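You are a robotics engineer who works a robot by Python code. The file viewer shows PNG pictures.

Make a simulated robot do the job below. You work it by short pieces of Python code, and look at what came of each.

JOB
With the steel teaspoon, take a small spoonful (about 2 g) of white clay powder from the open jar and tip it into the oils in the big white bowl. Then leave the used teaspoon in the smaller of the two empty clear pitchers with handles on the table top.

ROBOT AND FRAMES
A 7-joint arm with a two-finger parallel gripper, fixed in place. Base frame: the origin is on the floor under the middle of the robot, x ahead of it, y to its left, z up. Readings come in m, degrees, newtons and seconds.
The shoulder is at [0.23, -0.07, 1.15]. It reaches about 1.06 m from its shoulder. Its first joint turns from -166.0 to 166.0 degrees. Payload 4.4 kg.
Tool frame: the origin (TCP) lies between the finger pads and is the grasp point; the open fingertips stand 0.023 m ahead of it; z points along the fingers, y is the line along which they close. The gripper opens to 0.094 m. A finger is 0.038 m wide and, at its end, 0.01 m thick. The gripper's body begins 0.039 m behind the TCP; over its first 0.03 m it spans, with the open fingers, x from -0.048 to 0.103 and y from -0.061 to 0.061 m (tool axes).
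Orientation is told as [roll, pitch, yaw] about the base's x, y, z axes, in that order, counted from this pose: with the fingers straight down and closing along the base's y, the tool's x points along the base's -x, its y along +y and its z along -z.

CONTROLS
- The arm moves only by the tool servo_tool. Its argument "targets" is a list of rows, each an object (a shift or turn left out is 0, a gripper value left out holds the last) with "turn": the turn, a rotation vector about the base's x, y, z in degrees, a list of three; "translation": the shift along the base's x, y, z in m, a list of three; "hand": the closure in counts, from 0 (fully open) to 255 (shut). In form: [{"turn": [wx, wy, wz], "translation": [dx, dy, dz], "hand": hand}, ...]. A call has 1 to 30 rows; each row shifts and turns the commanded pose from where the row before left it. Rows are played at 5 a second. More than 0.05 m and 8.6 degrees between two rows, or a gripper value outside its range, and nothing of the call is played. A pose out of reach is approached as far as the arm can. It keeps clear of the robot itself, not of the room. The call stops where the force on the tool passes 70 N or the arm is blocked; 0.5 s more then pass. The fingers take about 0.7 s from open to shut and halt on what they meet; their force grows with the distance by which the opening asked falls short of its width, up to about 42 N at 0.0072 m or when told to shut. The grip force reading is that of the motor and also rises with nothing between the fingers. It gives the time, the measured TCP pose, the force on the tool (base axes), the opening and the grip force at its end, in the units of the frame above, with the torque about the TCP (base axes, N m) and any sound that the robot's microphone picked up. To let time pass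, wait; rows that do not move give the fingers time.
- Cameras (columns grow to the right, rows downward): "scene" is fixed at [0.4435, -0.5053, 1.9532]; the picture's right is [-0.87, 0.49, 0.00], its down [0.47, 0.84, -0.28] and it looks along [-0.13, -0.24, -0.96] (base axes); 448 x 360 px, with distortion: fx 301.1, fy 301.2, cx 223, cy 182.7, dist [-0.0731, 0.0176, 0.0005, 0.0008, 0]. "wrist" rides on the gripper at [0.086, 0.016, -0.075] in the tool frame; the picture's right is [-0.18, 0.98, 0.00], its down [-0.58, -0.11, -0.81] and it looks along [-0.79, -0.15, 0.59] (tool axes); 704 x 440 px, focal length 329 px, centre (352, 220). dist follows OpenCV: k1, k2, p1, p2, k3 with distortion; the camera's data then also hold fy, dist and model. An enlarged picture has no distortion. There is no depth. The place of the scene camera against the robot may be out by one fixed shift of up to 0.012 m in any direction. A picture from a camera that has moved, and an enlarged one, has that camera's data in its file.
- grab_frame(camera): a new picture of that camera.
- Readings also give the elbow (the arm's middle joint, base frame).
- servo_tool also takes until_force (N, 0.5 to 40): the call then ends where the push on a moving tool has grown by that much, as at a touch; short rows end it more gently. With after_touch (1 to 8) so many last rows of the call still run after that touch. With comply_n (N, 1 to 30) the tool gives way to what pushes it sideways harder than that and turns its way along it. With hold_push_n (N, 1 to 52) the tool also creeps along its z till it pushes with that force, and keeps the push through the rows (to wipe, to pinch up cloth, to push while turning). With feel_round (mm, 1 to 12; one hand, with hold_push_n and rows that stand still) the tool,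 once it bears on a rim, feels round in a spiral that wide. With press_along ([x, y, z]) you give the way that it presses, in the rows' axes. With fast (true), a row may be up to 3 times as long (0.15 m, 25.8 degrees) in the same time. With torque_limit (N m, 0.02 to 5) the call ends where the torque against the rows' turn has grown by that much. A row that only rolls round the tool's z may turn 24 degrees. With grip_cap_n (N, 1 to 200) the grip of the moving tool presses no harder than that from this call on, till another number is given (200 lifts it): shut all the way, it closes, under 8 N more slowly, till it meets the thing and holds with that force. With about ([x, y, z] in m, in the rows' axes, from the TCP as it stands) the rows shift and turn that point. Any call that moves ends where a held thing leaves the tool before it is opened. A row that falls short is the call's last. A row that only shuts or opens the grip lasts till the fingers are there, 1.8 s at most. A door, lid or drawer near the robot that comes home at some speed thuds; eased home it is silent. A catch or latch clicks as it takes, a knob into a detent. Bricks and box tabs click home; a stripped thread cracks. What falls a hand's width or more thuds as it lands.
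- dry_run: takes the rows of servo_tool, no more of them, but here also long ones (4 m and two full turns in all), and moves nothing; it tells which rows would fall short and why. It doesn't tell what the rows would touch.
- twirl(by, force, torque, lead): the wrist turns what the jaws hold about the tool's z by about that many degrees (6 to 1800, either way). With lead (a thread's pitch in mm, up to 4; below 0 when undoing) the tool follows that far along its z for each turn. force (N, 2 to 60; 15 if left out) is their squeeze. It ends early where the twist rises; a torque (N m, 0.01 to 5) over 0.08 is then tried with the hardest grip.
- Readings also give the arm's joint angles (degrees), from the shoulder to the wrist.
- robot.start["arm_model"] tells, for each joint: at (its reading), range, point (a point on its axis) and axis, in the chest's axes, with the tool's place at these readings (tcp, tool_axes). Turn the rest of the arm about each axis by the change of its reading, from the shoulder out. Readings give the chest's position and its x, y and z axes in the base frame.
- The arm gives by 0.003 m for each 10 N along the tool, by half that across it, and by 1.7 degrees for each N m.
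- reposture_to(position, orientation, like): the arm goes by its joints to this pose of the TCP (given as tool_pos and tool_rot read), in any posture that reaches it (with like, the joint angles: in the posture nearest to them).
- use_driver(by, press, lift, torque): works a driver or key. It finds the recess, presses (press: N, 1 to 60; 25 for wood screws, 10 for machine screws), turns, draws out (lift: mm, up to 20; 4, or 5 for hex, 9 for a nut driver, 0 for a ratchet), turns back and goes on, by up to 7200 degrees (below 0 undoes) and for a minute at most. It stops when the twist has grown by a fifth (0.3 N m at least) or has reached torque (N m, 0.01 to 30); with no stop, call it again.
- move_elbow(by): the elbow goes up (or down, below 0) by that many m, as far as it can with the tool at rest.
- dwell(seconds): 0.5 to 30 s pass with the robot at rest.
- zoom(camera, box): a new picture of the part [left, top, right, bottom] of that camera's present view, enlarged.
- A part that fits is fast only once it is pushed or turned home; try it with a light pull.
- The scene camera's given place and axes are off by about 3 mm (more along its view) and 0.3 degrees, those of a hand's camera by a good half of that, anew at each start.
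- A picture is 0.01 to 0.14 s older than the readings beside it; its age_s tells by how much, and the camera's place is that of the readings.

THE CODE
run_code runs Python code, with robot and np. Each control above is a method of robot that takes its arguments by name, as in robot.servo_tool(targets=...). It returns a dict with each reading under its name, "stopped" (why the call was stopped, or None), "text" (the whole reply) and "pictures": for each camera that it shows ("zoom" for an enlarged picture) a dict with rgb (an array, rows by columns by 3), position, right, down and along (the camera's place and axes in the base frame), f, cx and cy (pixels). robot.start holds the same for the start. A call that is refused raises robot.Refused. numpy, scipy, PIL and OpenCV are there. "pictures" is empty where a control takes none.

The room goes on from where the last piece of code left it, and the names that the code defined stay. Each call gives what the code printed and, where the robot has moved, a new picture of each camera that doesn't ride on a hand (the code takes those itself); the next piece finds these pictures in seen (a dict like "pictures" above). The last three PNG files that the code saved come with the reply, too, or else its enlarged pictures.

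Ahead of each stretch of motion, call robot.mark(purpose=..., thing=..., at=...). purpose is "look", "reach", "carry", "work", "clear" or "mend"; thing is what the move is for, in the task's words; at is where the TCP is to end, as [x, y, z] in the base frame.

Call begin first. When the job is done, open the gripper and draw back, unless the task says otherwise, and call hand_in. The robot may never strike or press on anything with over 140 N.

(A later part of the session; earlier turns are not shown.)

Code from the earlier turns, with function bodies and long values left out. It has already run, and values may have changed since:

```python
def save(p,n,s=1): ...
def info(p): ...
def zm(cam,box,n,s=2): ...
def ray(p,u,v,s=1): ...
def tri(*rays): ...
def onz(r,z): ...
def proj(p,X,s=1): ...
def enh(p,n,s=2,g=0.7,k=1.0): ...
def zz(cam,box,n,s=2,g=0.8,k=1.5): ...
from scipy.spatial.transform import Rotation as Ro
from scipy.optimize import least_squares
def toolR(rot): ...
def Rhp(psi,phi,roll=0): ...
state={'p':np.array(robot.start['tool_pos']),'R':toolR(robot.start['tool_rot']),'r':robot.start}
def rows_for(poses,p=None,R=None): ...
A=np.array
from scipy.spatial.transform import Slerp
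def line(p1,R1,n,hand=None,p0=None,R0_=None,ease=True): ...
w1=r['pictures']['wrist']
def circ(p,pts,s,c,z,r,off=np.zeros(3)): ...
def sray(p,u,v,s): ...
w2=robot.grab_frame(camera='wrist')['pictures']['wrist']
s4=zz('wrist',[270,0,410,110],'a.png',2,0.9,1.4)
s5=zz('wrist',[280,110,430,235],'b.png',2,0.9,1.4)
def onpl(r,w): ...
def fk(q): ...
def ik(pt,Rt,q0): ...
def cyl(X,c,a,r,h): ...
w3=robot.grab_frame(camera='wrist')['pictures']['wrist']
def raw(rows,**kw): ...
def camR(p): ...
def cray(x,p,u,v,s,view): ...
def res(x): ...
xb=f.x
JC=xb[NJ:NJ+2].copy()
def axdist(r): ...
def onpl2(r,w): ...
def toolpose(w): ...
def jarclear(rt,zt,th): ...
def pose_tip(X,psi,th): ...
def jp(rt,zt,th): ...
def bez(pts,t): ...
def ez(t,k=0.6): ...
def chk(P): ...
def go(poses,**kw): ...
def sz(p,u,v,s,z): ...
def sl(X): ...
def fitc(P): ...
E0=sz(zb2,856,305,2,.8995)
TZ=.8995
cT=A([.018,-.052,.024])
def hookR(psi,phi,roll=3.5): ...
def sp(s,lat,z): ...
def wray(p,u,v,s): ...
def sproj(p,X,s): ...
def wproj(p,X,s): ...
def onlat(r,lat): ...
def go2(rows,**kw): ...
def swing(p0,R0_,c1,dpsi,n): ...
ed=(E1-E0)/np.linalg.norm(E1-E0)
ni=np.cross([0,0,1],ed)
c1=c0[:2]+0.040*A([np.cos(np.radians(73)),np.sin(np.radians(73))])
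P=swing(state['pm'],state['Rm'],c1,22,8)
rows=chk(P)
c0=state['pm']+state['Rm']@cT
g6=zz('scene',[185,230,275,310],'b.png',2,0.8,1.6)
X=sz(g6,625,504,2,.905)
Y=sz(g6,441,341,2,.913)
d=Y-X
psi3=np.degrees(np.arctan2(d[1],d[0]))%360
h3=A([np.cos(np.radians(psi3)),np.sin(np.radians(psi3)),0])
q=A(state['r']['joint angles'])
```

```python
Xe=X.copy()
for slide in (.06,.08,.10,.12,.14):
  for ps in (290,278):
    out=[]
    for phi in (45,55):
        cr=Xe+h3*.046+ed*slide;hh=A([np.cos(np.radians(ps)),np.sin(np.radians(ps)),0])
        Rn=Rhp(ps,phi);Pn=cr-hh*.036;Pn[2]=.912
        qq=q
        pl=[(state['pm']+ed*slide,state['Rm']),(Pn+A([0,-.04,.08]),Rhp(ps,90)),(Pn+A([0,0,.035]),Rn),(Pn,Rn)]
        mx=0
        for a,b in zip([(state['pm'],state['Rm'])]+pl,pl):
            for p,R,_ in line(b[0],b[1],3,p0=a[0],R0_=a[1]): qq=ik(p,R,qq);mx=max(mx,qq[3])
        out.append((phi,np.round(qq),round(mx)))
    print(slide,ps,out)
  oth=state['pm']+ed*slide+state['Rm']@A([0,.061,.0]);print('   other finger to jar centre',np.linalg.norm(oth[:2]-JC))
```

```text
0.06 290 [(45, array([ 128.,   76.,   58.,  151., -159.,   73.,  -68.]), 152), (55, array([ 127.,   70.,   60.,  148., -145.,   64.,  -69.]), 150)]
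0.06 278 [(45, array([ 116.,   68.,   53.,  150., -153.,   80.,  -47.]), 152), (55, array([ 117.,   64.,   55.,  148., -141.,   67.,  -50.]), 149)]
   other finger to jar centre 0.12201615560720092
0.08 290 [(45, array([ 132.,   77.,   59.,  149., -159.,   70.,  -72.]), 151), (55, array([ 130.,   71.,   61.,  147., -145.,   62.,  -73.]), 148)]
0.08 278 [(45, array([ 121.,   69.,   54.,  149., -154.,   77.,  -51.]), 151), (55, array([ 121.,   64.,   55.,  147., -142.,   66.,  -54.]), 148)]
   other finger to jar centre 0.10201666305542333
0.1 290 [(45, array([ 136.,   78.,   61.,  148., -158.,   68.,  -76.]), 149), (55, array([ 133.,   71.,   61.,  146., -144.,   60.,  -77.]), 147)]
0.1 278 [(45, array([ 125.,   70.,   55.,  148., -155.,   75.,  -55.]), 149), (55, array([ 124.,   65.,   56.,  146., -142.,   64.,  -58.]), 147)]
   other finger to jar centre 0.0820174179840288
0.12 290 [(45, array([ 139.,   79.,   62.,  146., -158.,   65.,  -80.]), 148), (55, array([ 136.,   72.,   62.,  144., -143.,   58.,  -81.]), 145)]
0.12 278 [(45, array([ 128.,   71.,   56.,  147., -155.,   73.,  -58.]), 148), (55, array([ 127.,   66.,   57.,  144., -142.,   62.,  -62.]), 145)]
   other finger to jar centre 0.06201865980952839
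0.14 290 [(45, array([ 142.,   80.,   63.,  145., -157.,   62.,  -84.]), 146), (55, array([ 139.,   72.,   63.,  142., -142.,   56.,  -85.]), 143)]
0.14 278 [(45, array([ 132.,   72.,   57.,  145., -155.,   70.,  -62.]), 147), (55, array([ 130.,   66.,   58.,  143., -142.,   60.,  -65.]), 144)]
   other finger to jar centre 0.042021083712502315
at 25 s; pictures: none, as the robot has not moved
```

```python
def slide_rows(dist,w0_,w1_,n,inward=0):
    p0,R=state['pm'],state['Rm'];c0=p0+R@A([.018,-(w0_/2+.005),.024]);out=[]
    for i in range(1,n+1):
        t=ez(i/n,.4);w=w0_+(w1_-w0_)*i/n
        p=c0+(ed*dist+ni*inward)*t-R@A([.018,-(w/2+.005),.024])
        out.append((p,R,round(255*(1-w/.094))))
    return out
print(robot.dry_run(targets=rows_for(slide_rows(.14,.094,.036,10)))['text'])
P=slide_rows(.08,.094,.036,9);rows=chk(P)
robot.mark(purpose='mend',thing='steel teaspoon: slide it along the edge into reach',at=[float(v) for v in slide_rows(.14,.094,.036,10)[-1][0]])
r=go2(rows,hold_push_n=2.5,press_along=[0,0,-1]);cT=A([.018,-(r['width']/2+.005),.024]);c0=state['pm']+state['Rm']@cT;print(c0,(c0-E0)@ni)
g5=zz('wrist',[220,80,420,220],'a.png',1.5,0.8,1.4)
g6=zz('scene',[190,205,290,295],'b.png',2,0.8,1.6)
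```

```text
every row is in reach
9 rows; max step 0.007433040639273706 0.0
clock: 27.0
tool_pos: [0.3686, -0.5886, 0.9345]
tool_rot: [4.4, -36.2, 134.4]
wrist_force: [0.9, 0.3, 0.1]
moment: [0.01, -0.01, 0.0]
width: 0.036
grip_force: 0.1
joint angles: [104.0, 64.2, 51.0, 100.9, -55.5, 85.5, -161.2]
elbow: [0.1572, -0.4957, 1.3299]
joints allow a turn about the tool's z of: [360.0, -20.0]
chest position: [0.2304, -0.0012, 1.15]
chest axes: [[1.0, 0.0, -0.0008], [0.0, 1.0, 0.0014], [0.0008, -0.0014, 1.0]]
[ 0.3827 -0.5739  0.9043] 0.06318471177746107
at 27 s; pictures: scene, a.png, b.png
```

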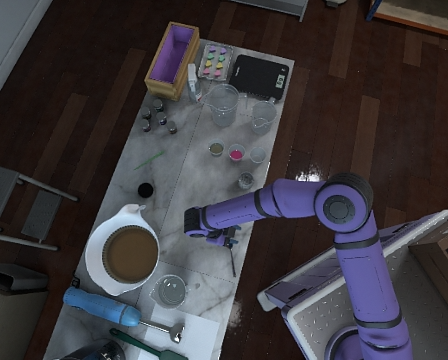

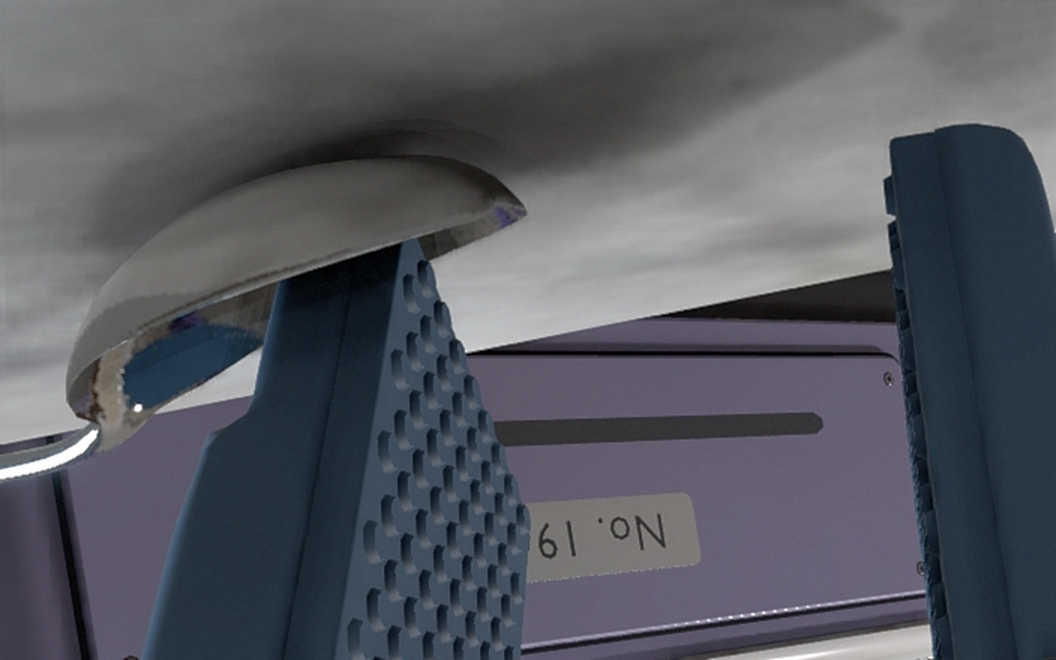

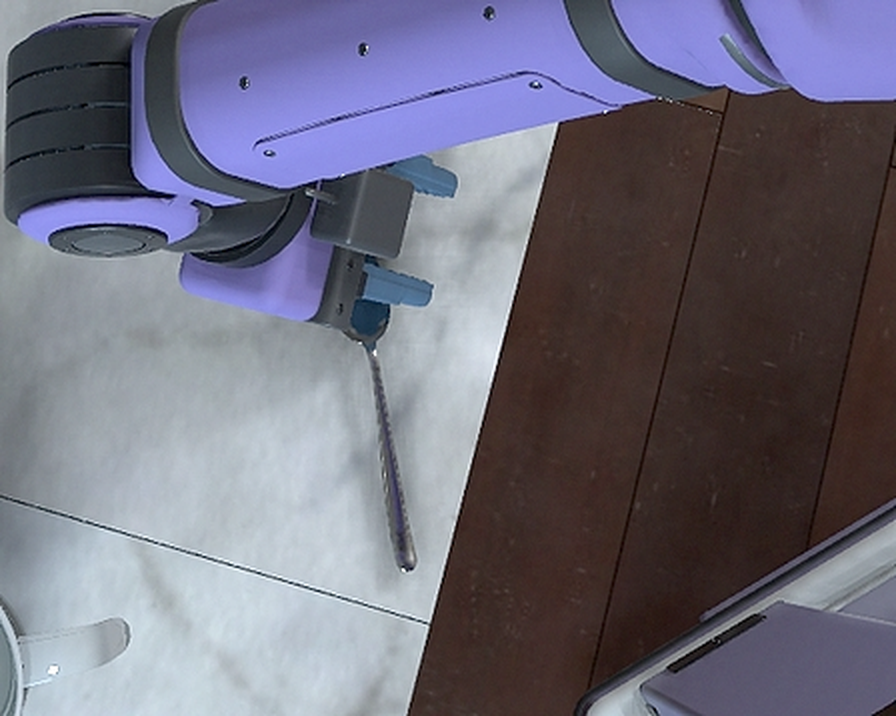

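```python
X=sz(g6,406,573,2,.92);Y=sz(g6,372,348,2,.92);d=Y-X;psi3=np.degrees(np.arctan2(d[1],d[0]))%360;print(X,Y,psi3)
h3=A([np.cos(np.radians(psi3)),np.sin(np.radians(psi3)),0])
p0,Ra=state['pm'],state['Rm']
Rn=Rhp(psi3,57);cl=A([-.019,0,.023]);cr=X+h3*.046;cr[2]=TZ+.04;Pn=cr-Rn@cl
P=[(p0+A([0,0,z]),Ra,157) for z in (.002,.005,.012)]
sl_=Slerp([0,1],Ro.from_matrix([Ra,Rn]));N=14
for i in range(1,N+1):
    t=ez(i/N,.4);P.append((bez([p0+A([0,0,.012]),p0+A([0,0,.075]),Pn+A([0,0,.03]),Pn],t),sl_(t).as_matrix(),157))
rows=chk(P);print(robot.dry_run(targets=rows)['text'])
print(min((p+R@A(c_))[2] for p,R,_ in P[3:] for c_ in [(.019,.028,.023),(-.019,.028,.023),(.019,-.028,.023),(-.019,-.028,.023),(.103,0,-.06)]))
robot.mark(purpose='mend',thing='steel teaspoon: pinch the middle of its handle',at=[float(v) for v in Pn-A([0,0,.039])])
r=go(P);S8=dict(state);w7=state['w'];enh(w7,'a.png',1.5,.8,1.3)
g6=zz('scene',[190,205,290,295],'b.png',2,0.8,1.6)
```

```text
[ 0.4301 -0.4602  0.92  ] [ 0.3973 -0.5466  0.92  ] 249.18115328635702
17 rows; max step 0.012049240250291166 7.892769320521395
every row is in reach
0.9242726982282644
clock: 31.2
tool_pos: [0.4138, -0.5058, 0.9687]
tool_rot: [0.0, 33.3, 69.3]
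wrist_force: [0.2, -0.5, 1.4]
moment: [0.0, -0.01, -0.02]
width: 0.036
grip_force: 0.2
joint angles: [94.4, 42.3, 42.6, 136.4, -108.3, 52.9, -31.3]
elbow: [0.2326, -0.4087, 1.4742]
joints allow a turn about the tool's z of: [230.0, -150.0]
chest position: [0.2305, -0.0008, 1.15]
chest axes: [[1.0, 0.0, -0.0009], [0.0, 1.0, 0.0011], [0.0009, -0.0011, 1.0]]
err mm [-0.8487  1.3181 -1.0137] deg [-0.1654  0.063   0.1579] tip [ 0.3762 -0.603   0.948 ]
at 31 s; pictures: scene, a.png, b.png
```

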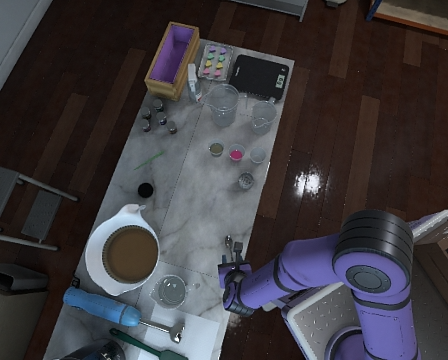

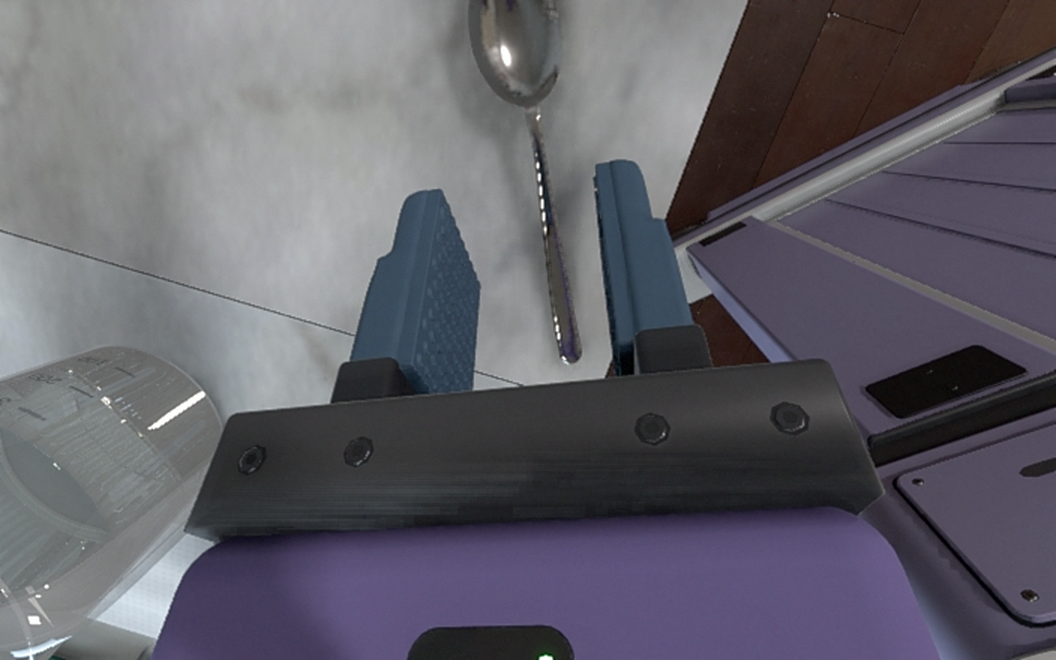

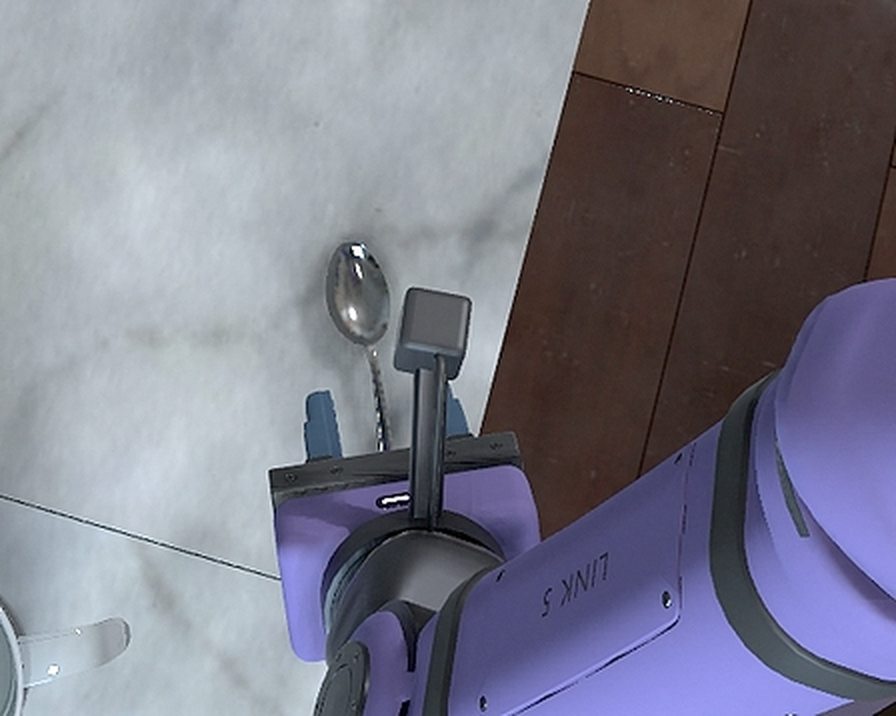

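```python
t1=zz('wrist',[280,0,420,110],'a.png',1.5,0.9,1.4)
t2=zz('wrist',[290,100,450,250],'b.png',1.5,0.9,1.4)
t3=zz('scene',[212,230,252,265],'c.png',2,0.8,1.5)
```

```text
at 31 s; pictures: a.png, b.png, c.png
```

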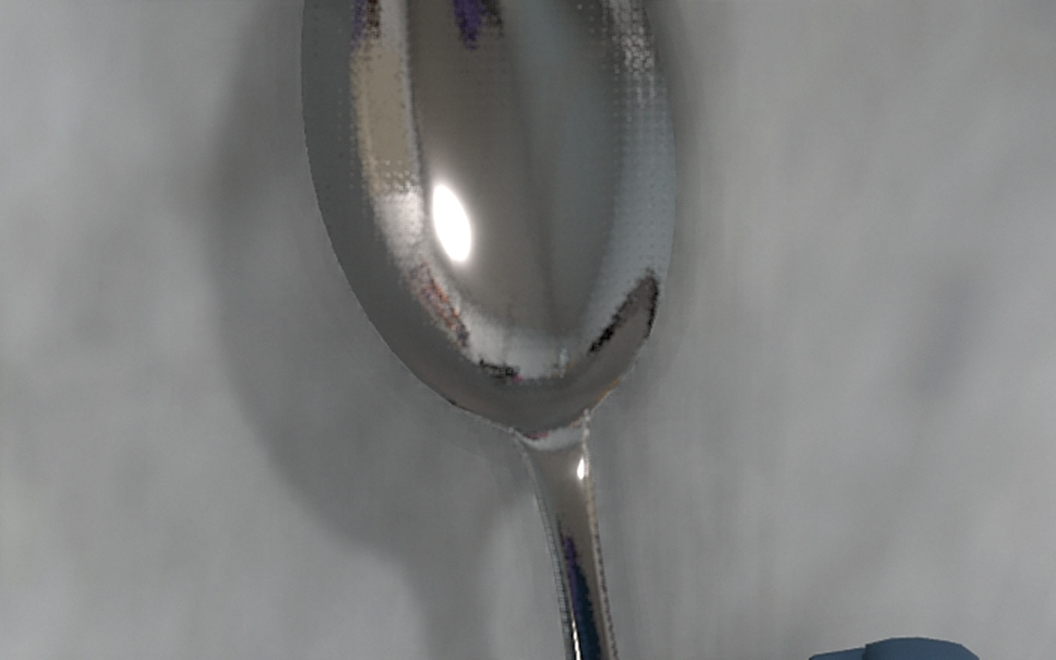

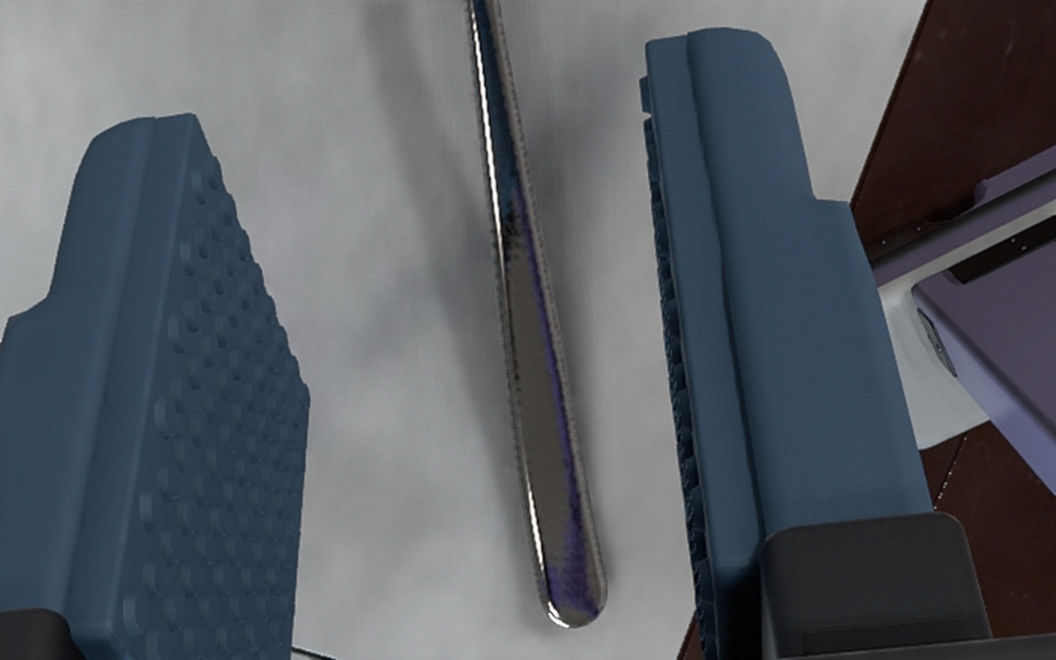

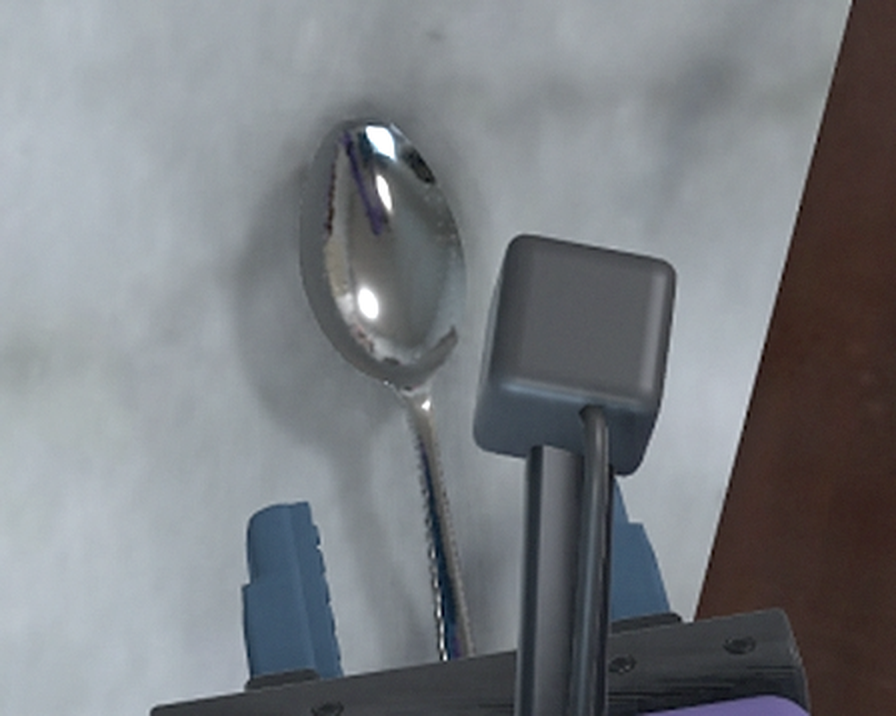

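```python
e3=onz(ray(t2,577,628,1.5),.9035);tp3=sz(t3,362,118,2,.908)
nk,e=tri(ray(t1,552,428,1.5),cray(xb,t3,412,391,2,'s'));print('neck',nk,e,onz(ray(t1,552,428,1.5),.912),sz(t3,412,391,2,.912))
print(e3,tp3,np.linalg.norm(tp3-e3))
tp3c=tp3+(onz(ray(t1,552,428,1.5),.912)-sz(t3,412,391,2,.912))
h3=tp3c-e3;h3[2]=0;h3/=np.linalg.norm(h3);n3=np.cross([0,0,1],h3);print(np.degrees(np.arctan2(h3[1],h3[0]))%360)
prof=lambda s:np.interp(s,[0,.012,.025,.041,.065,.083,.093],[.004,.0026,.0033,.0068,.012,.0145,.0128])
for pic,uv in [(t2,(572,580)),(t2,(550,450)),(t2,(525,300)),(t2,(504,150)),(t2,(484,0)),(t1,(590,650)),(t1,(568,520)),(t1,(552,428))]:
    z=.905
    for _ in range(4):
        X=onz(ray(pic,*uv,1.5),z);z=TZ+prof((X-e3)@h3)
    print(A([(X-e3)@h3,(X-e3)@n3]),S8['Rm'].T@(X-S8['pm']))
for uv in [(302,70),(676,160),(303,120),(660,60)]:
    X=onz(ray(t1,*uv,1.5),.908);print(A([(X-e3)@h3,(X-e3)@n3]))
```

```text
neck [ 0.3964 -0.5484  0.883 ] [0.00013308666239924427, 0.00013308666239938267] [ 0.3949 -0.5454  0.912 ] [ 0.3977 -0.5473  0.912 ]
[ 0.4263 -0.4594  0.9035] [ 0.3827 -0.5907  0.908 ] 0.13842768303523517
250.26629335198646
[ 0.0066 -0.0003] [-0.0703  0.0027  0.0322]
[ 0.0246 -0.    ] [-0.0552  0.0021  0.042 ]
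[ 0.0449 -0.0002] [-0.0358  0.002   0.0494]
[ 0.0628 -0.0008] [-0.0187  0.0023  0.056 ]
[ 0.0788 -0.0013] [-0.004   0.0025  0.0628]
[ 0.0751 -0.0008] [-0.0074  0.0021  0.0612]
[ 0.0848 -0.0008] [0.0012 0.0019 0.0658]
[ 0.0915 -0.0005] [0.0062 0.0016 0.0704]
[0.1194 0.0143]
[ 0.1083 -0.0124]
[0.1162 0.0149]
[ 0.1149 -0.0122]
at 31 s; pictures: none, as the robot has not moved
```

```python
bias=state['p']-state['pm'];Rb=state['R']@state['Rm'].T
Rn=Rhp(250.0,57);cr=e3+h3*.055-n3*.0005;cr[2]=TZ+.0022;Pn=cr-Rn@cl
P=line(Pn+bias,Rb@Rn,5);P=[(p,R,h) for (p,R,_),h in zip(P,(170,183,196,209,209))]
robot.mark(purpose='mend',thing='steel teaspoon: pinch the middle of its handle',at=[float(v) for v in Pn])
r=go(P);print(state['pm']+state['Rm']@cl)
t4=zz('wrist',[260,0,440,220],'a.png',2,0.9,1.4)
```

```text
clock: 32.6
tool_pos: [0.408, -0.5163, 0.929]
tool_rot: [0.3, 33.1, 69.9]
wrist_force: [0.2, -0.2, 0.2]
moment: [-0.01, -0.01, -0.04]
width: 0.017
grip_force: 0.0
joint angles: [93.9, 48.0, 39.9, 134.8, -114.1, 54.6, -28.9]
elbow: [0.2311, -0.4371, 1.4378]
joints allow a turn about the tool's z of: [230.0, -210.0]
chest position: [0.2305, -0.0009, 1.15]
chest axes: [[1.0, 0.0, -0.0009], [0.0, 1.0, 0.0012], [0.0009, -0.0012, 1.0]]
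err mm [-1.4474 -0.1765 -1.8715] deg [-0.1686  0.3802 -0.0495] tip [ 0.3706 -0.6139  0.9103]
[ 0.4065 -0.5125  0.9008]
at 33 s; pictures: scene, a.png
```

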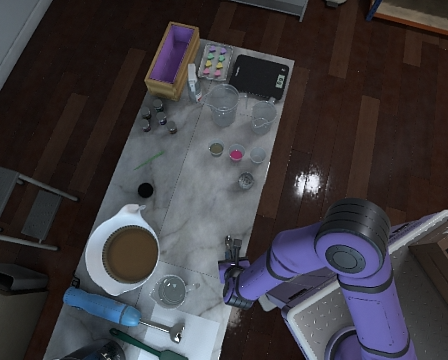

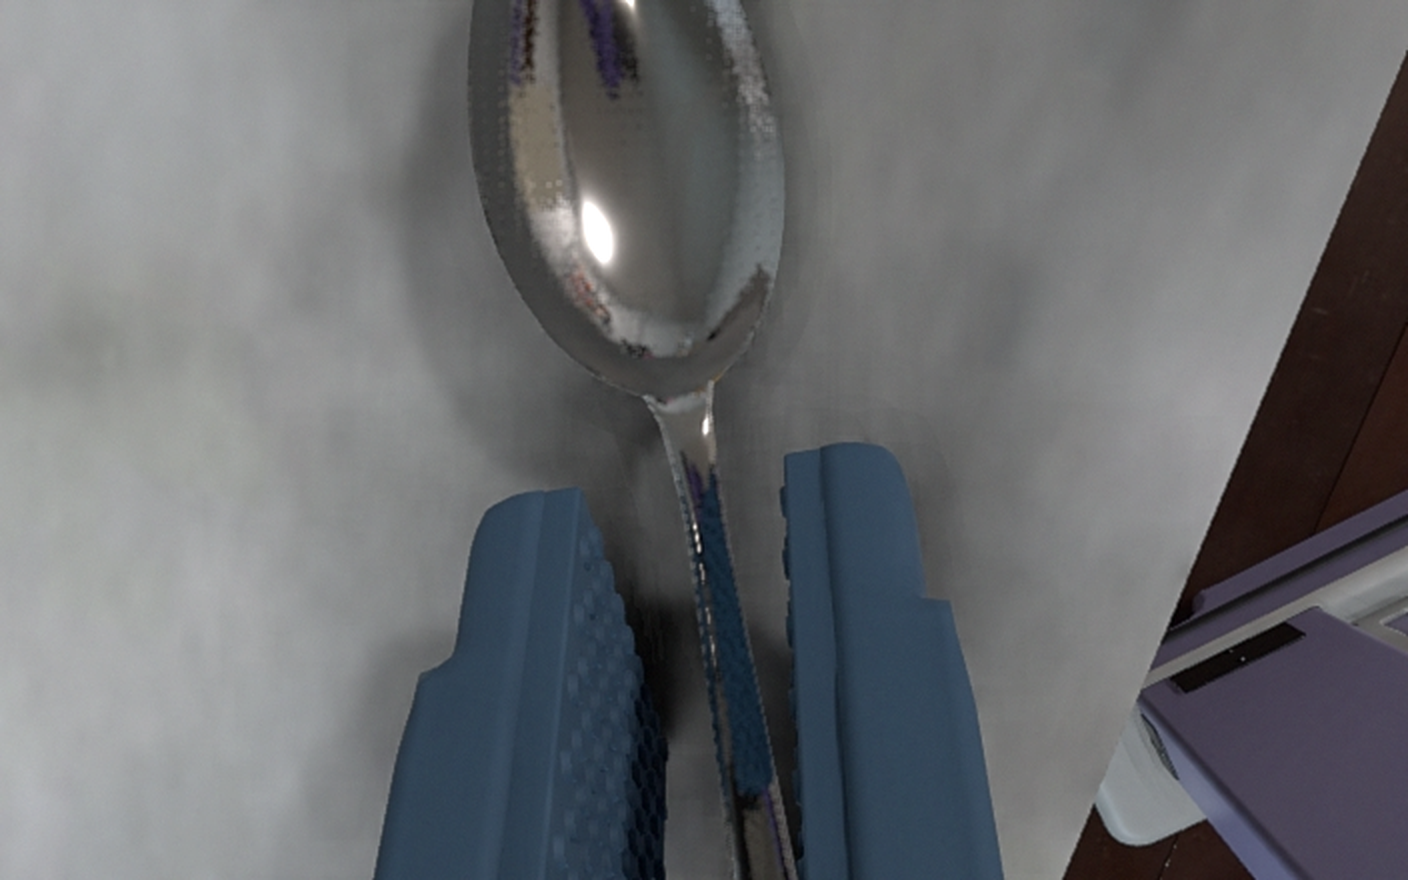

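```python
P=[(state['p']+A([0,0,.0007]),state['R'],228),(state['p']+A([0,0,.0007]),state['R'],246),(state['p']+A([0,0,.0007]),state['R'],246)]
r=go(P);print(state['pm']+state['Rm']@cl);S9=dict(state)
t5=zz('wrist',[260,0,440,220],'a.png',2,0.9,1.4)
```

```text
clock: 34.1
tool_pos: [0.4062, -0.5152, 0.9316]
tool_rot: [0.2, 33.0, 69.8]
wrist_force: [0.1, 0.9, 0.6]
mean force: [0.35, -0.16, 0.28]
moment: [-0.05, 0.01, 0.0]
width: 0.0057
grip_force: 15.0
joint angles: [94.0, 47.7, 39.9, 134.9, -114.1, 54.4, -28.9]
elbow: [0.2348, -0.4366, 1.4409]
joints allow a turn about the tool's z of: [230.0, -210.0]
chest position: [0.2305, -0.0009, 1.15]
chest axes: [[1.0, 0.0, -0.0009], [0.0, 1.0, 0.0011], [0.0009, -0.0011, 1.0]]
err mm [-2.4627 -0.5208 -1.4477] deg [-0.0296  0.2367 -0.0721] tip [ 0.3696 -0.6142  0.9111]
[ 0.4055 -0.5128  0.902 ]
at 34 s; pictures: scene, a.png
```

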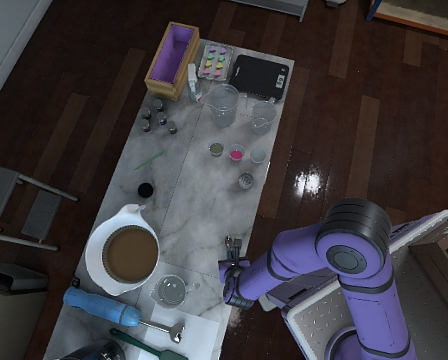

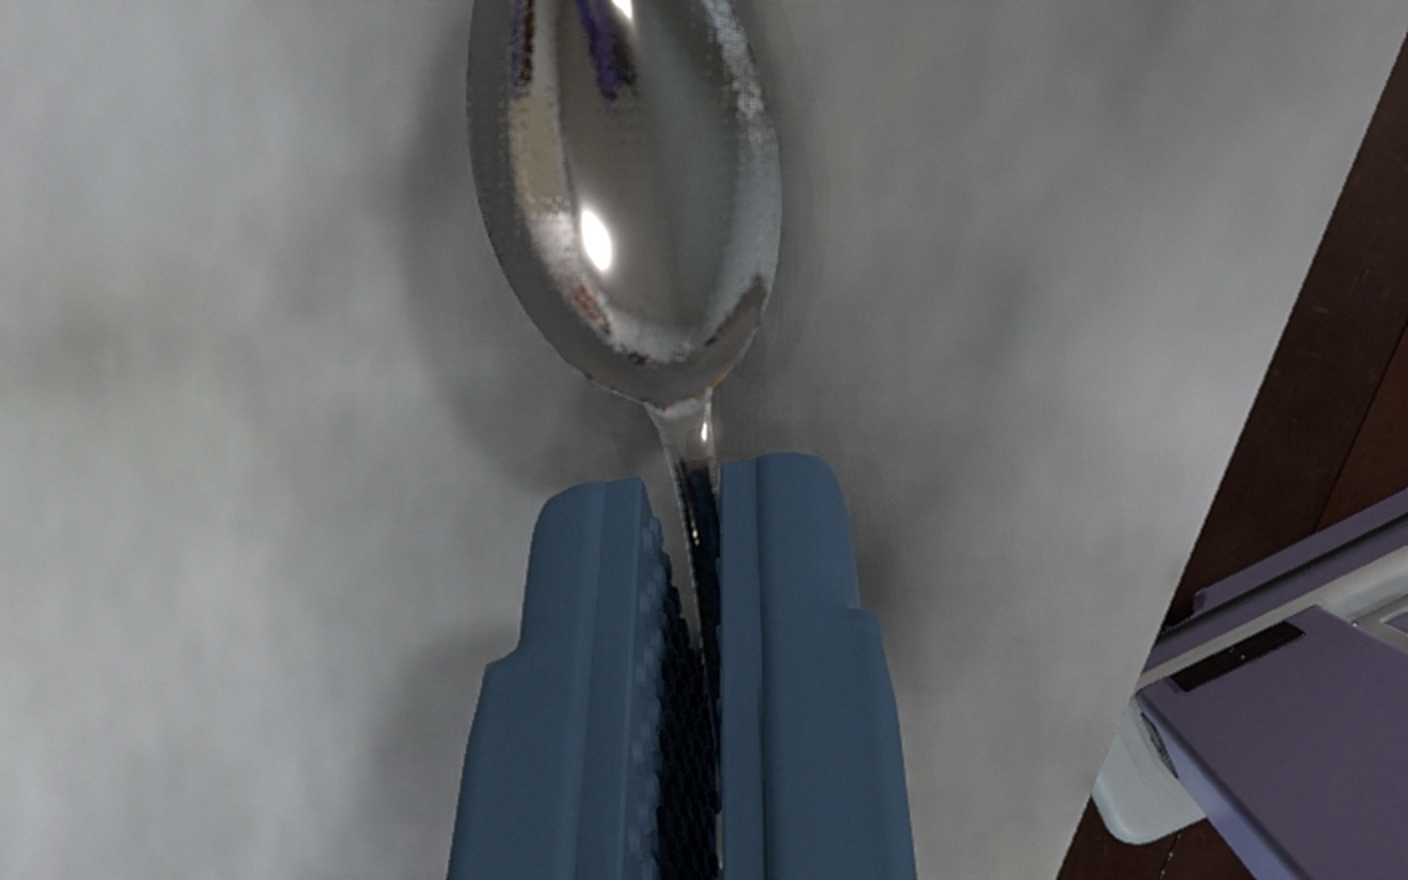

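```python
import cv2
# 3-D outline of the spoon from the level views (s from handle end, lateral, height over table)
def frame(e,t):
    h=t-e;h[2]=0;h/=np.linalg.norm(h);return h,np.cross([0,0,1],h)
rimz=lambda s:np.interp(s,[.092,.097,.104,.112,.125,.14],[.0125,.0108,.0095,.0085,.008,.008])
e0=onz(ray(s5,745,791,2),TZ+.004);t0=onz(ray(s4,620,0,2),TZ+.008);h0,n0=frame(e0,t0);print(np.linalg.norm((t0-e0)[:2]))
def back(pic,uv,s,zf):
    z=.908
    for _ in range(5):
        X=onz(ray(pic,*uv,s),z);z=TZ+zf((X-e0)@h0)
    return A([(X-e0)@h0,(X-e0)@n0,z-TZ])
Lp=A([back(s4,uv,2,rimz) for uv in [(570,12),(525,72),(495,170),(481,280),(483,370),(503,470),(540,545),(590,603),(652,640)]])
Rp=A([back(s4,uv,2,rimz) for uv in [(672,4),(730,52),(785,140),(830,250),(849,350),(843,450),(815,540),(772,597),(738,632)]])
print(Lp,Rp)
for pic,uv in [(s4,(700,690)),(s4,(727,870)),(s5,(655,220)),(s5,(685,400)),(s5,(738,730))]: print(back(pic,uv,2,prof))
```

```text
0.13766813734377414
[[0.1376 0.0038 0.008 ]
 [0.1343 0.0078 0.008 ]
 [0.1282 0.0112 0.008 ]
 [0.121  0.0135 0.0082]
 [0.1147 0.0143 0.0084]
 [0.1074 0.0138 0.0091]
 [0.1015 0.0117 0.01  ]
 [0.0966 0.0083 0.0109]
 [0.093  0.0037 0.0122]] [[ 0.1367 -0.0038  0.008 ]
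 [ 0.1328 -0.0076  0.008 ]
 [ 0.1264 -0.0108  0.008 ]
 [ 0.1184 -0.0131  0.0083]
 [ 0.1113 -0.0137  0.0086]
 [ 0.1044 -0.0123  0.0095]
 [ 0.0983 -0.0095  0.0106]
 [ 0.0946 -0.0058  0.0116]
 [ 0.0925 -0.0029  0.0123]]
[0.0886 0.0004 0.0135]
[0.0754 0.0003 0.0135]
[0.0557 0.0003 0.01  ]
[0.039  0.0003 0.0064]
[ 0.0061 -0.      0.0033]
at 34 s; pictures: none, as the robot has not moved
```

```python
from scipy.interpolate import PchipInterpolator as PI
Ls=.138
ss=A([.0925,.0946,.0966,.0983,.1015,.1044,.1074,.1113,.1147,.1184,.121,.1264,.1282,.1328,.1343,.137,.138])
ww=A([.0032,.006,.008,.0095,.0114,.0125,.0134,.0139,.014,.0135,.0131,.0115,.0109,.0082,.0073,.0039,.0])
hw=PI(ss,ww);sg=np.r_[np.linspace(.0925,.136,150),np.linspace(.136,.138,40)]
RIM=np.r_[np.c_[sg,hw(sg),rimz(sg)],np.c_[sg,-hw(sg),rimz(sg)][::-1]]
sh_=np.linspace(.0,.092,200);HC=np.c_[sh_,0*sh_,prof(sh_)-.0008]
NECKP=A([[.0927,.0033,.0122],[.0927,-.0033,.0122]])
def spoonX(P,x,base=None):
    R=Ro.from_euler('ZYX',x[3:6],degrees=True).as_matrix();return (P-A([.07,0,.008]))@R.T+x[:3]
def projN(p,X,s,scene=False):
    d=X-p['position']
    if scene: d=Ro.from_rotvec(xb[9:12]).inv().apply(d-xb[6:9])
    z=d@p['along'];return (np.c_[p['cx']+p['f']*(d@p['right'])/z,p['cy']+p['f']*(d@p['down'])/z]+.5)*s-.5,z.mean()/p['f']/s
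def dcurve(U,pts):
    a,b=U[:-1],U[1:];out=[]
    for q_ in A(pts,float):
        t=np.clip(((q_-a)*(b-a)).sum(1)/(((b-a)**2).sum(1)+1e-12),0,1);v=q_-(a+(b-a)*t[:,None]);dd=np.hypot(*v.T);i=dd.argmin()
        out.append(dd[i]*np.sign((b-a)[i,0]*v[i,1]-(b-a)[i,1]*v[i,0]))
    return A(out)
def resid(x,data):
    out=[]
    for pic,s,kind,pts,scn in data:
        if kind=='neck': U,k=projN(pic,spoonX(NECKP,x),s,scn);out.append((U-A(pts)).ravel()*k*1e3)
        elif kind=='end': U,k=projN(pic,spoonX(HC[:1],x),s,scn);out.append((U-A(pts)).ravel()*k*1e3)
        else: U,k=projN(pic,spoonX(RIM if kind=='rim' else HC,x),s,scn);out.append(dcurve(U,pts)*k*1e3)
    return np.concatenate(out)
data=[(t1,1.5,'rim',[(305,5),(302,70),(308,160),(335,260),(385,345),(455,405),(648,5),(668,90),(677,180),(668,280),(640,355),(600,403)],False),
(t1,1.5,'neck',[(513,431),(590,411)],False),(t1,1.5,'h',[(568,520),(590,650)],False),
(t2,1.5,'h',[(484,0),(504,150),(525,300),(550,450),(572,580)],False),(t2,1.5,'end',[(577,628)],False),
(t4,2,'rim',[(474,5),(469,90),(480,190),(515,280),(560,345),(600,378),(750,5),(775,90),(786,190),(775,280),(745,345)],False),(t4,2,'neck',[(644,397),(715,380)],False),(t4,2,'h',[(697,480),(720,610),(742,740),(765,875)],False)]
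x0=np.r_[e3[:2]+h3[:2]*.07,TZ+.008,250,0,15]
f=least_squares(lambda x:np.r_[resid(x,data),(x[2]-TZ-.008)*1e3*.3,x[4]*.3],x0,x_scale=[.001]*3+[1]*3);print(f.x,np.round(f.fun,2));xs1=f.x
data=[(t5,2,'rim',[(471,5),(467,90),(478,200),(510,285),(555,350),(590,380),(742,5),(768,90),(781,200),(770,290),(740,355)],False),(t5,2,'neck',[(645,404),(713,388)],False),(t5,2,'h',[(692,470)],False)]
f=least_squares(lambda x:np.r_[resid(x,data),(x[2]-xs1[2])*1e3*.5,(x[4]-xs1[4])*.5,(x[3]-xs1[3])*.5],xs1,x_scale=[.001]*3+[1]*3);print(f.x,np.round(f.fun,2));xs2=f.x
```

```text
[  0.4028  -0.5251   0.9065 251.5316   0.5708  12.5116] [ 0.24  0.02 -0.23 -0.5  -0.56 -0.47  0.07  0.23  0.15 -0.13 -0.45 -0.1
 -0.36 -0.46  0.11 -0.2  -0.18 -0.15  0.35 -0.05 -0.16  0.19  0.05  0.49
 -0.15  0.08 -0.01 -0.06  0.12  0.13  0.11 -0.48 -0.13  0.14  0.21  0.3
  0.06  0.54 -0.1   0.86  0.12  0.16  0.22  0.37 -0.29  0.17]
[  0.4021  -0.5254   0.9067 251.8073   0.3787  12.171 ] [ 0.1   0.08 -0.16 -0.18 -0.2  -0.29 -0.32  0.02  0.24  0.13  0.03 -0.26
  0.05 -0.18  0.24  0.07  0.08 -0.1   0.14]
at 34 s; pictures: none, as the robot has not moved
```

```python
for pic,uv,s in [(t5,(1405,35),2),(t5,(1060,878),2),(w7,(748,2),1.5),(w2,(622,2),1.5),(w3,(832,3),1.5),(w1,(262,2),1.5),(w1,(500,262),1.5)]:
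    X=onz(ray(pic,*uv,s),TZ);print(X,(X-E0)@ni,(X-E0)@ed)
def spT(x): return x[:3],Ro.from_euler('ZYX',x[3:6],degrees=True).as_matrix()
ps,Rs=spT(np.r_[xs2[:5],13.]);Rrel=Rs.T@state['Rm'];prel=Rs.T@(state['pm']-ps)
def tool_for(x):
    p,R=spT(A(x,float));return p+R@prel,R@Rrel
PS=312;hS=A([np.cos(np.radians(PS)),np.sin(np.radians(PS)),0]);Ec=E0+ed*.175+ni*0.0005
xa=np.r_[xs2[:5],13.];xe=np.r_[(Ec+hS*.023)[:2],xs2[2]+.002,PS,1.5,0]
bias=state['p']-state['pm'];Rb=state['R']@state['Rm'].T
N=12;P=[]
for i in range(1,N+1):
    t=ez(i/N,.6);x=xa+(xe-xa)*t;x[2]+=.003*min(1,i/2,(N-i)/2);x[:2]+=ni[:2]*.015*np.sin(np.pi*t)
    p,R=tool_for(x);P.append((p+bias,Rb@R,246))
    print(np.round(x,4),min((p+R@A([-.019,y,.023]))[2] for y in(-.013,.013))-TZ)
rows=chk(P)
Rn=Rhp(PS,46);Pn=Ec-hS*.039;Pn[2]=.906
print(robot.dry_run(targets=rows+rows_for([(Pn+A([0,0,.01]),Rn),(Pn,Rn),(Pn+A([0,0,.05]),Rn)],P[-1][0],P[-1][1]))['text'])
print(ik(Pn,Rn,ik(P[-1][0],P[-1][1],A(state['r']['joint angles']))))
```

```text
[ 0.3234 -0.5418  0.8995] -0.0014673613136012712 0.15033855807396015
[ 0.3826 -0.4818  0.8995] -0.0022477788402725787 0.06609605198569415
[ 0.3252 -0.5392  0.8995] -0.002001761886271944 0.14724363314822828
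[ 0.3253 -0.5415  0.8995] -0.000266982061652816 0.14881563168615303
[ 0.3603 -0.5099  0.8995] 0.001965598309818776 0.10170480514481381
[ 0.1856 -0.6771  0.8995] -0.002617093013323573 0.34346353833041027
[ 0.3508 -0.5193  0.8995] 0.0018994234467856305 0.1150295460481572
[  0.4     -0.5292   0.9083 254.5244   0.4293  12.4132] 0.003897754053607594
[  0.3968  -0.5348   0.9099 258.4954   0.5033  11.5556] 0.005362208090015974
[  0.3927  -0.5416   0.9101 263.4697   0.5959  10.4812] 0.005319340467273781
[  0.3874  -0.5489   0.9103 269.1963   0.7026   9.2444] 0.0052723723366833175
[  0.3809  -0.5559   0.9105 275.4246   0.8187   7.8993] 0.005224325041004119
[  0.3729  -0.5621   0.9107 281.9037   0.9393   6.5   ] 0.005177863739767141
[  0.3638  -0.5672   0.9109 288.3827   1.06     5.1007] 0.005135165770298489
[  0.3539  -0.5709   0.9111 294.611    1.1761   3.7556] 0.005097829264649412
[  0.3441  -0.5736   0.9113 300.3377   1.2827   2.5187] 0.00506683977072353
[  0.3351  -0.5755   0.9115 305.3119   1.3754   1.4444] 0.005042611752685056
[  0.3277  -0.5768   0.9101 309.283    1.4494   0.5868] 0.0035251182228646094
[  0.3227  -0.5776   0.9087 312.       1.5      0.    ] 0.0020141157667064036
12 rows; max step 0.01098435034150846 6.65321428633823
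every row is in reach
[ 135.8159   59.2864   44.9744  139.0648 -185.1505   28.9809  -62.6678]
at 34 s; pictures: scene
```

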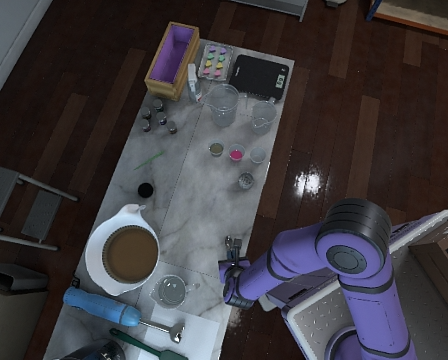

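```python
robot.mark(purpose='mend',thing='steel teaspoon: lay its handle over the table edge',at=[float(v) for v in P[-1][0]])
r=go(P);S10=dict(state);w8=state['w'];enh(w8,'b.png',1.5,.8,1.3)
t6=zz('wrist',[260,0,440,220],'a.png',2,0.9,1.4)
g6=zz('scene',[200,195,300,285],'c.png',2,0.8,1.6)
```

```text
clock: 37.6
tool_pos: [0.3251, -0.5639, 0.9311]
tool_rot: [15.2, 31.6, 138.5]
wrist_force: [0.6, 0.1, 0.3]
moment: [0.01, 0.01, -0.03]
width: 0.0057
grip_force: 15.1
joint angles: [115.2, 46.9, 38.4, 136.1, -156.0, 32.2, -73.4]
elbow: [0.097, -0.4111, 1.4451]
joints allow a turn about the tool's z of: [230.0, -110.0]
chest position: [0.2302, -0.0009, 1.15]
chest axes: [[1.0, 0.0, -0.0007], [0.0, 1.0, 0.0011], [0.0007, -0.0011, 1.0]]
err mm [ 1.484   0.6751 -1.0961] deg [-0.0968 -0.1315  0.0563] tip [ 0.3888 -0.6479  0.9127]
at 38 s; pictures: scene, b.png, a.png, c.png
```

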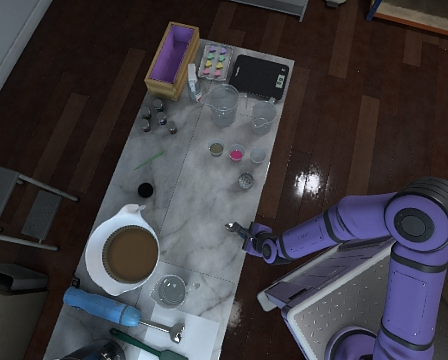

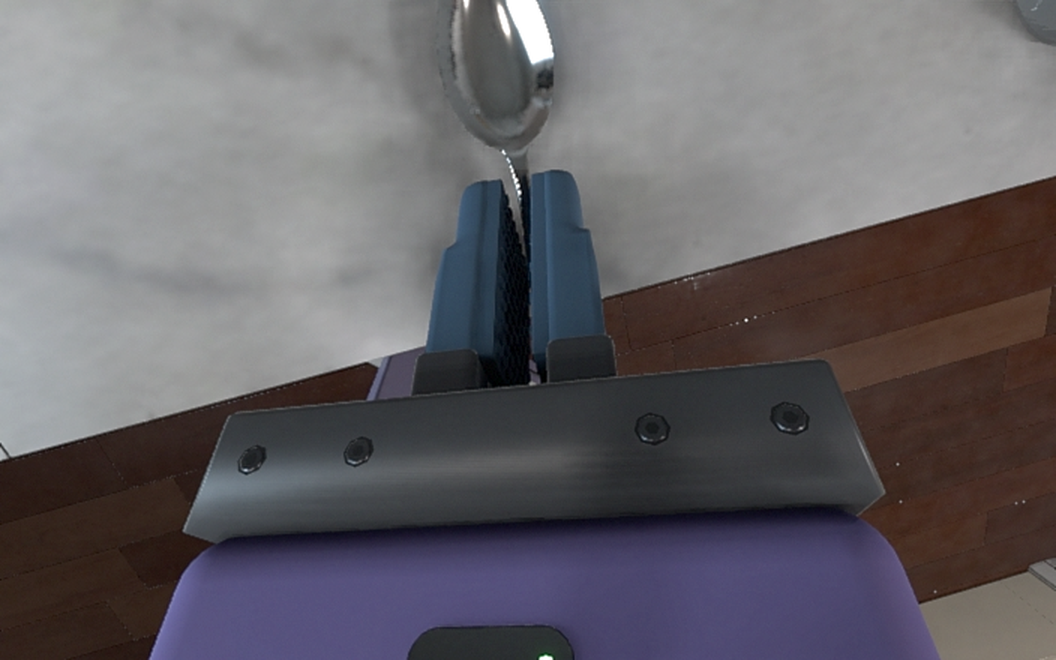

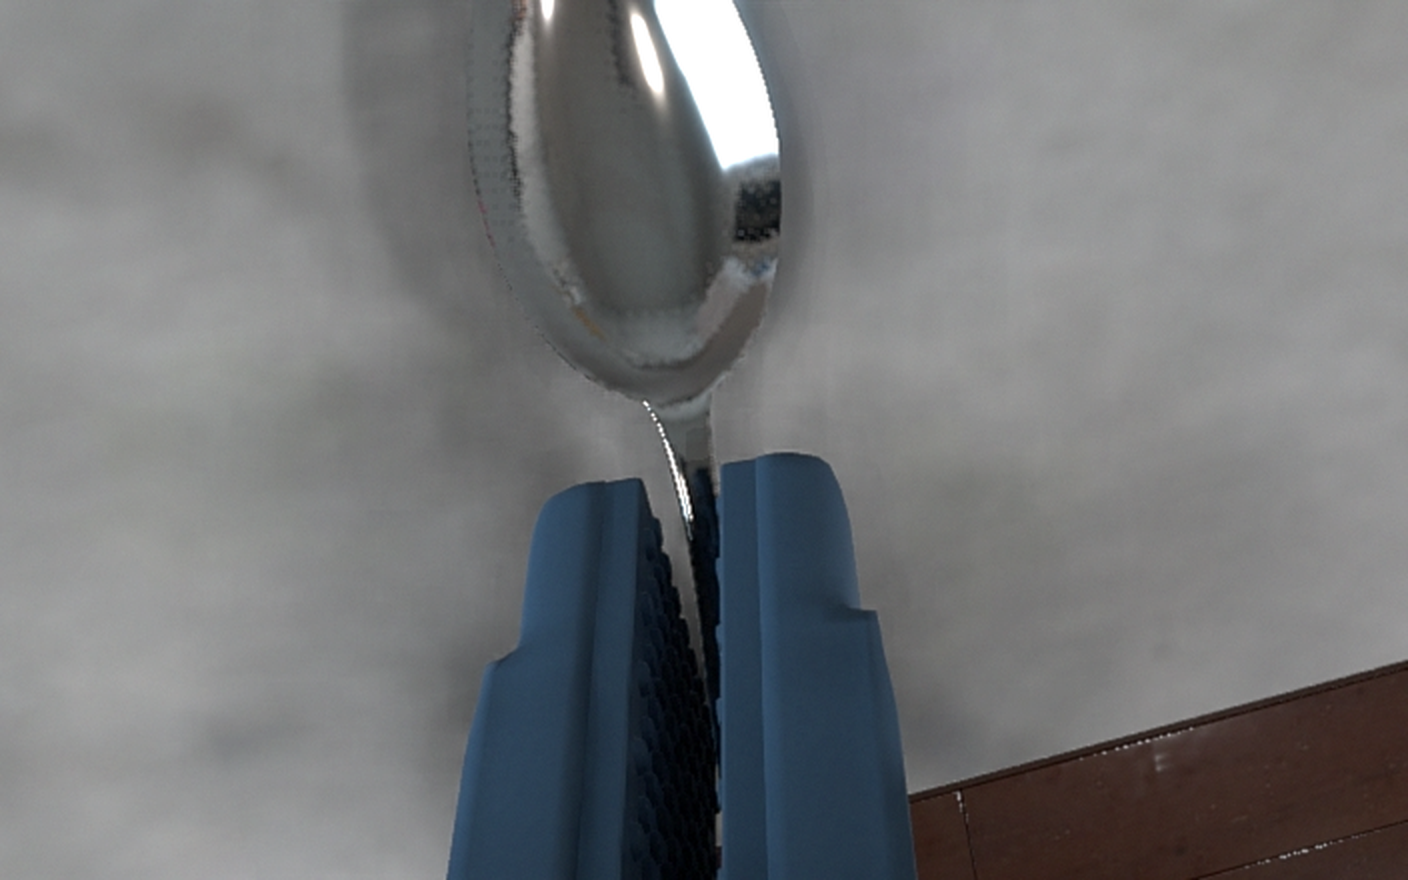

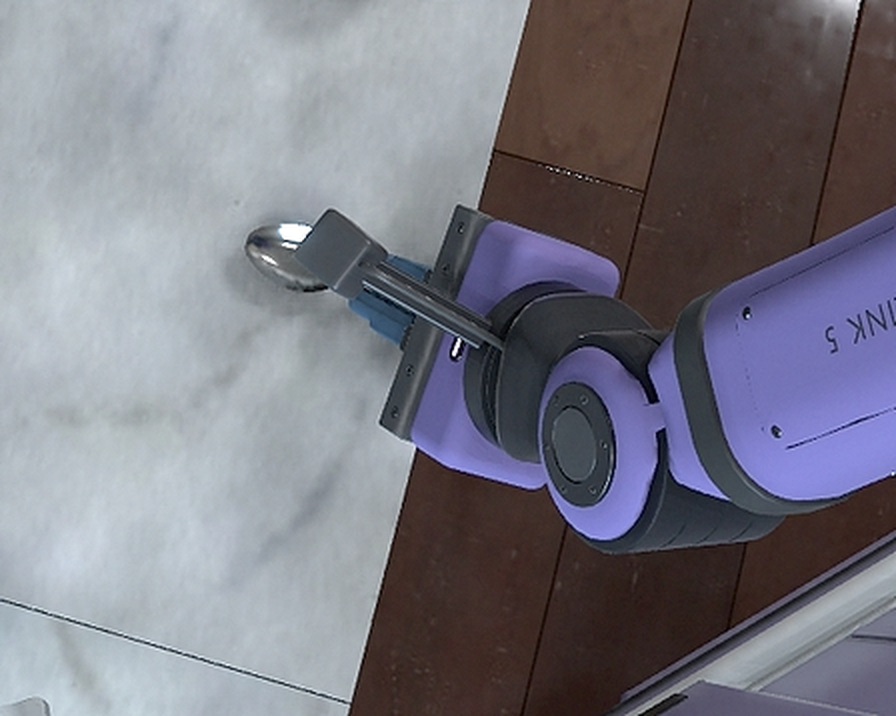

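```python
Rs=state['Rm']@Rrel.T;ps=state['pm']-Rs@prel;xs3=np.r_[ps,Ro.from_matrix(Rs).as_euler('ZYX',degrees=True)];print(xs3)
Ep=A([onz(ray(w8,*uv,1.5),TZ) for uv in [(1054,177),(610,298),(380,358),(8,459)]]);print(Ep,(Ep-E0)@ni)
eo=((Ep-E0)@ni).mean()
for s_ in (0,.04,.047,.055,.138):
    X=spoonX(A([[s_,0,prof(s_)-.002]]),xs3)[0];print(s_,X,(X-E0)@ni-eo)
print('scene tip',sz(g6,246,244,2,.908),'low corners',[(state['pm']+state['Rm']@A([-.019,y,.023])) for y in(-.013,.013)])
print('joint5',state['r']['joint angles'])
```

```text
[  0.3268  -0.5765   0.9091 -47.8659   1.2035   0.2284]
[[ 0.1877 -0.6778  0.8995]
 [ 0.2932 -0.5722  0.8995]
 [ 0.3457 -0.5209  0.8995]
 [ 0.4262 -0.4405  0.8995]] [-0.0006 -0.0011 -0.0005 -0.0008]
0 [ 0.2798 -0.5244  0.9046] -0.04371551005725186
0.04 [ 0.3066 -0.5542  0.9063] -0.003714329868053399
0.047 [ 0.3113 -0.5594  0.9077] 0.0033080643297986774
0.055 [ 0.3167 -0.5653  0.9092] 0.011333608189657146
0.138 [ 0.3724 -0.6269  0.9105] 0.09428637174542623
scene tip [ 0.3757 -0.6254  0.908 ] low corners [array([ 0.3264, -0.5597,  0.9019]), array([ 0.3071, -0.5761,  0.9077])]
joint5 [115.2, 46.9, 38.4, 136.1, -156.0, 32.2, -73.4]
at 38 s; pictures: none, as the robot has not moved
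```

```python
p1=state['p']-hS*.001+A([0,0,-.0015]);R1=state['R']
robot.mark(purpose='mend',thing='steel teaspoon: set it on the edge',at=[float(v) for v in p1])
r=go([(p1,R1,246),(p1,R1,232),(p1,R1,232),(p1,R1,200)]);w9=state['w'];enh(w9,'b.png',1.5,.8,1.3);S11=dict(state)
t7=zz('wrist',[260,0,440,260],'a.png',2,0.9,1.4)
g7=zz('scene',[215,212,265,252],'c.png',2,0.8,1.6)
```

```text
clock: 38.7
tool_pos: [0.3213, -0.5644, 0.9324]
tool_rot: [15.7, 31.9, 138.6]
wrist_force: [-5.5, -4.1, 7.2]
mean force: [-3.8, -3.07, 5.56]
moment: [-0.05, 0.1, -0.02]
width: 0.0192
grip_force: 0.1
joint angles: [117.1, 47.9, 40.0, 136.3, -155.2, 33.2, -75.7]
elbow: [0.0839, -0.406, 1.4377]
joints allow a turn about the tool's z of: [230.0, -110.0]
chest position: [0.2308, -0.0017, 1.1494]
chest axes: [[1.0, -0.0001, -0.0005], [0.0001, 1.0, 0.0012], [0.0005, -0.0012, 1.0]]
err mm [-2.3437  0.2896  0.31  ] deg [-0.3727 -0.1373  0.0811] tip [ 0.3844 -0.6476  0.913 ]
at 39 s; pictures: scene, b.png, a.png, c.png
```

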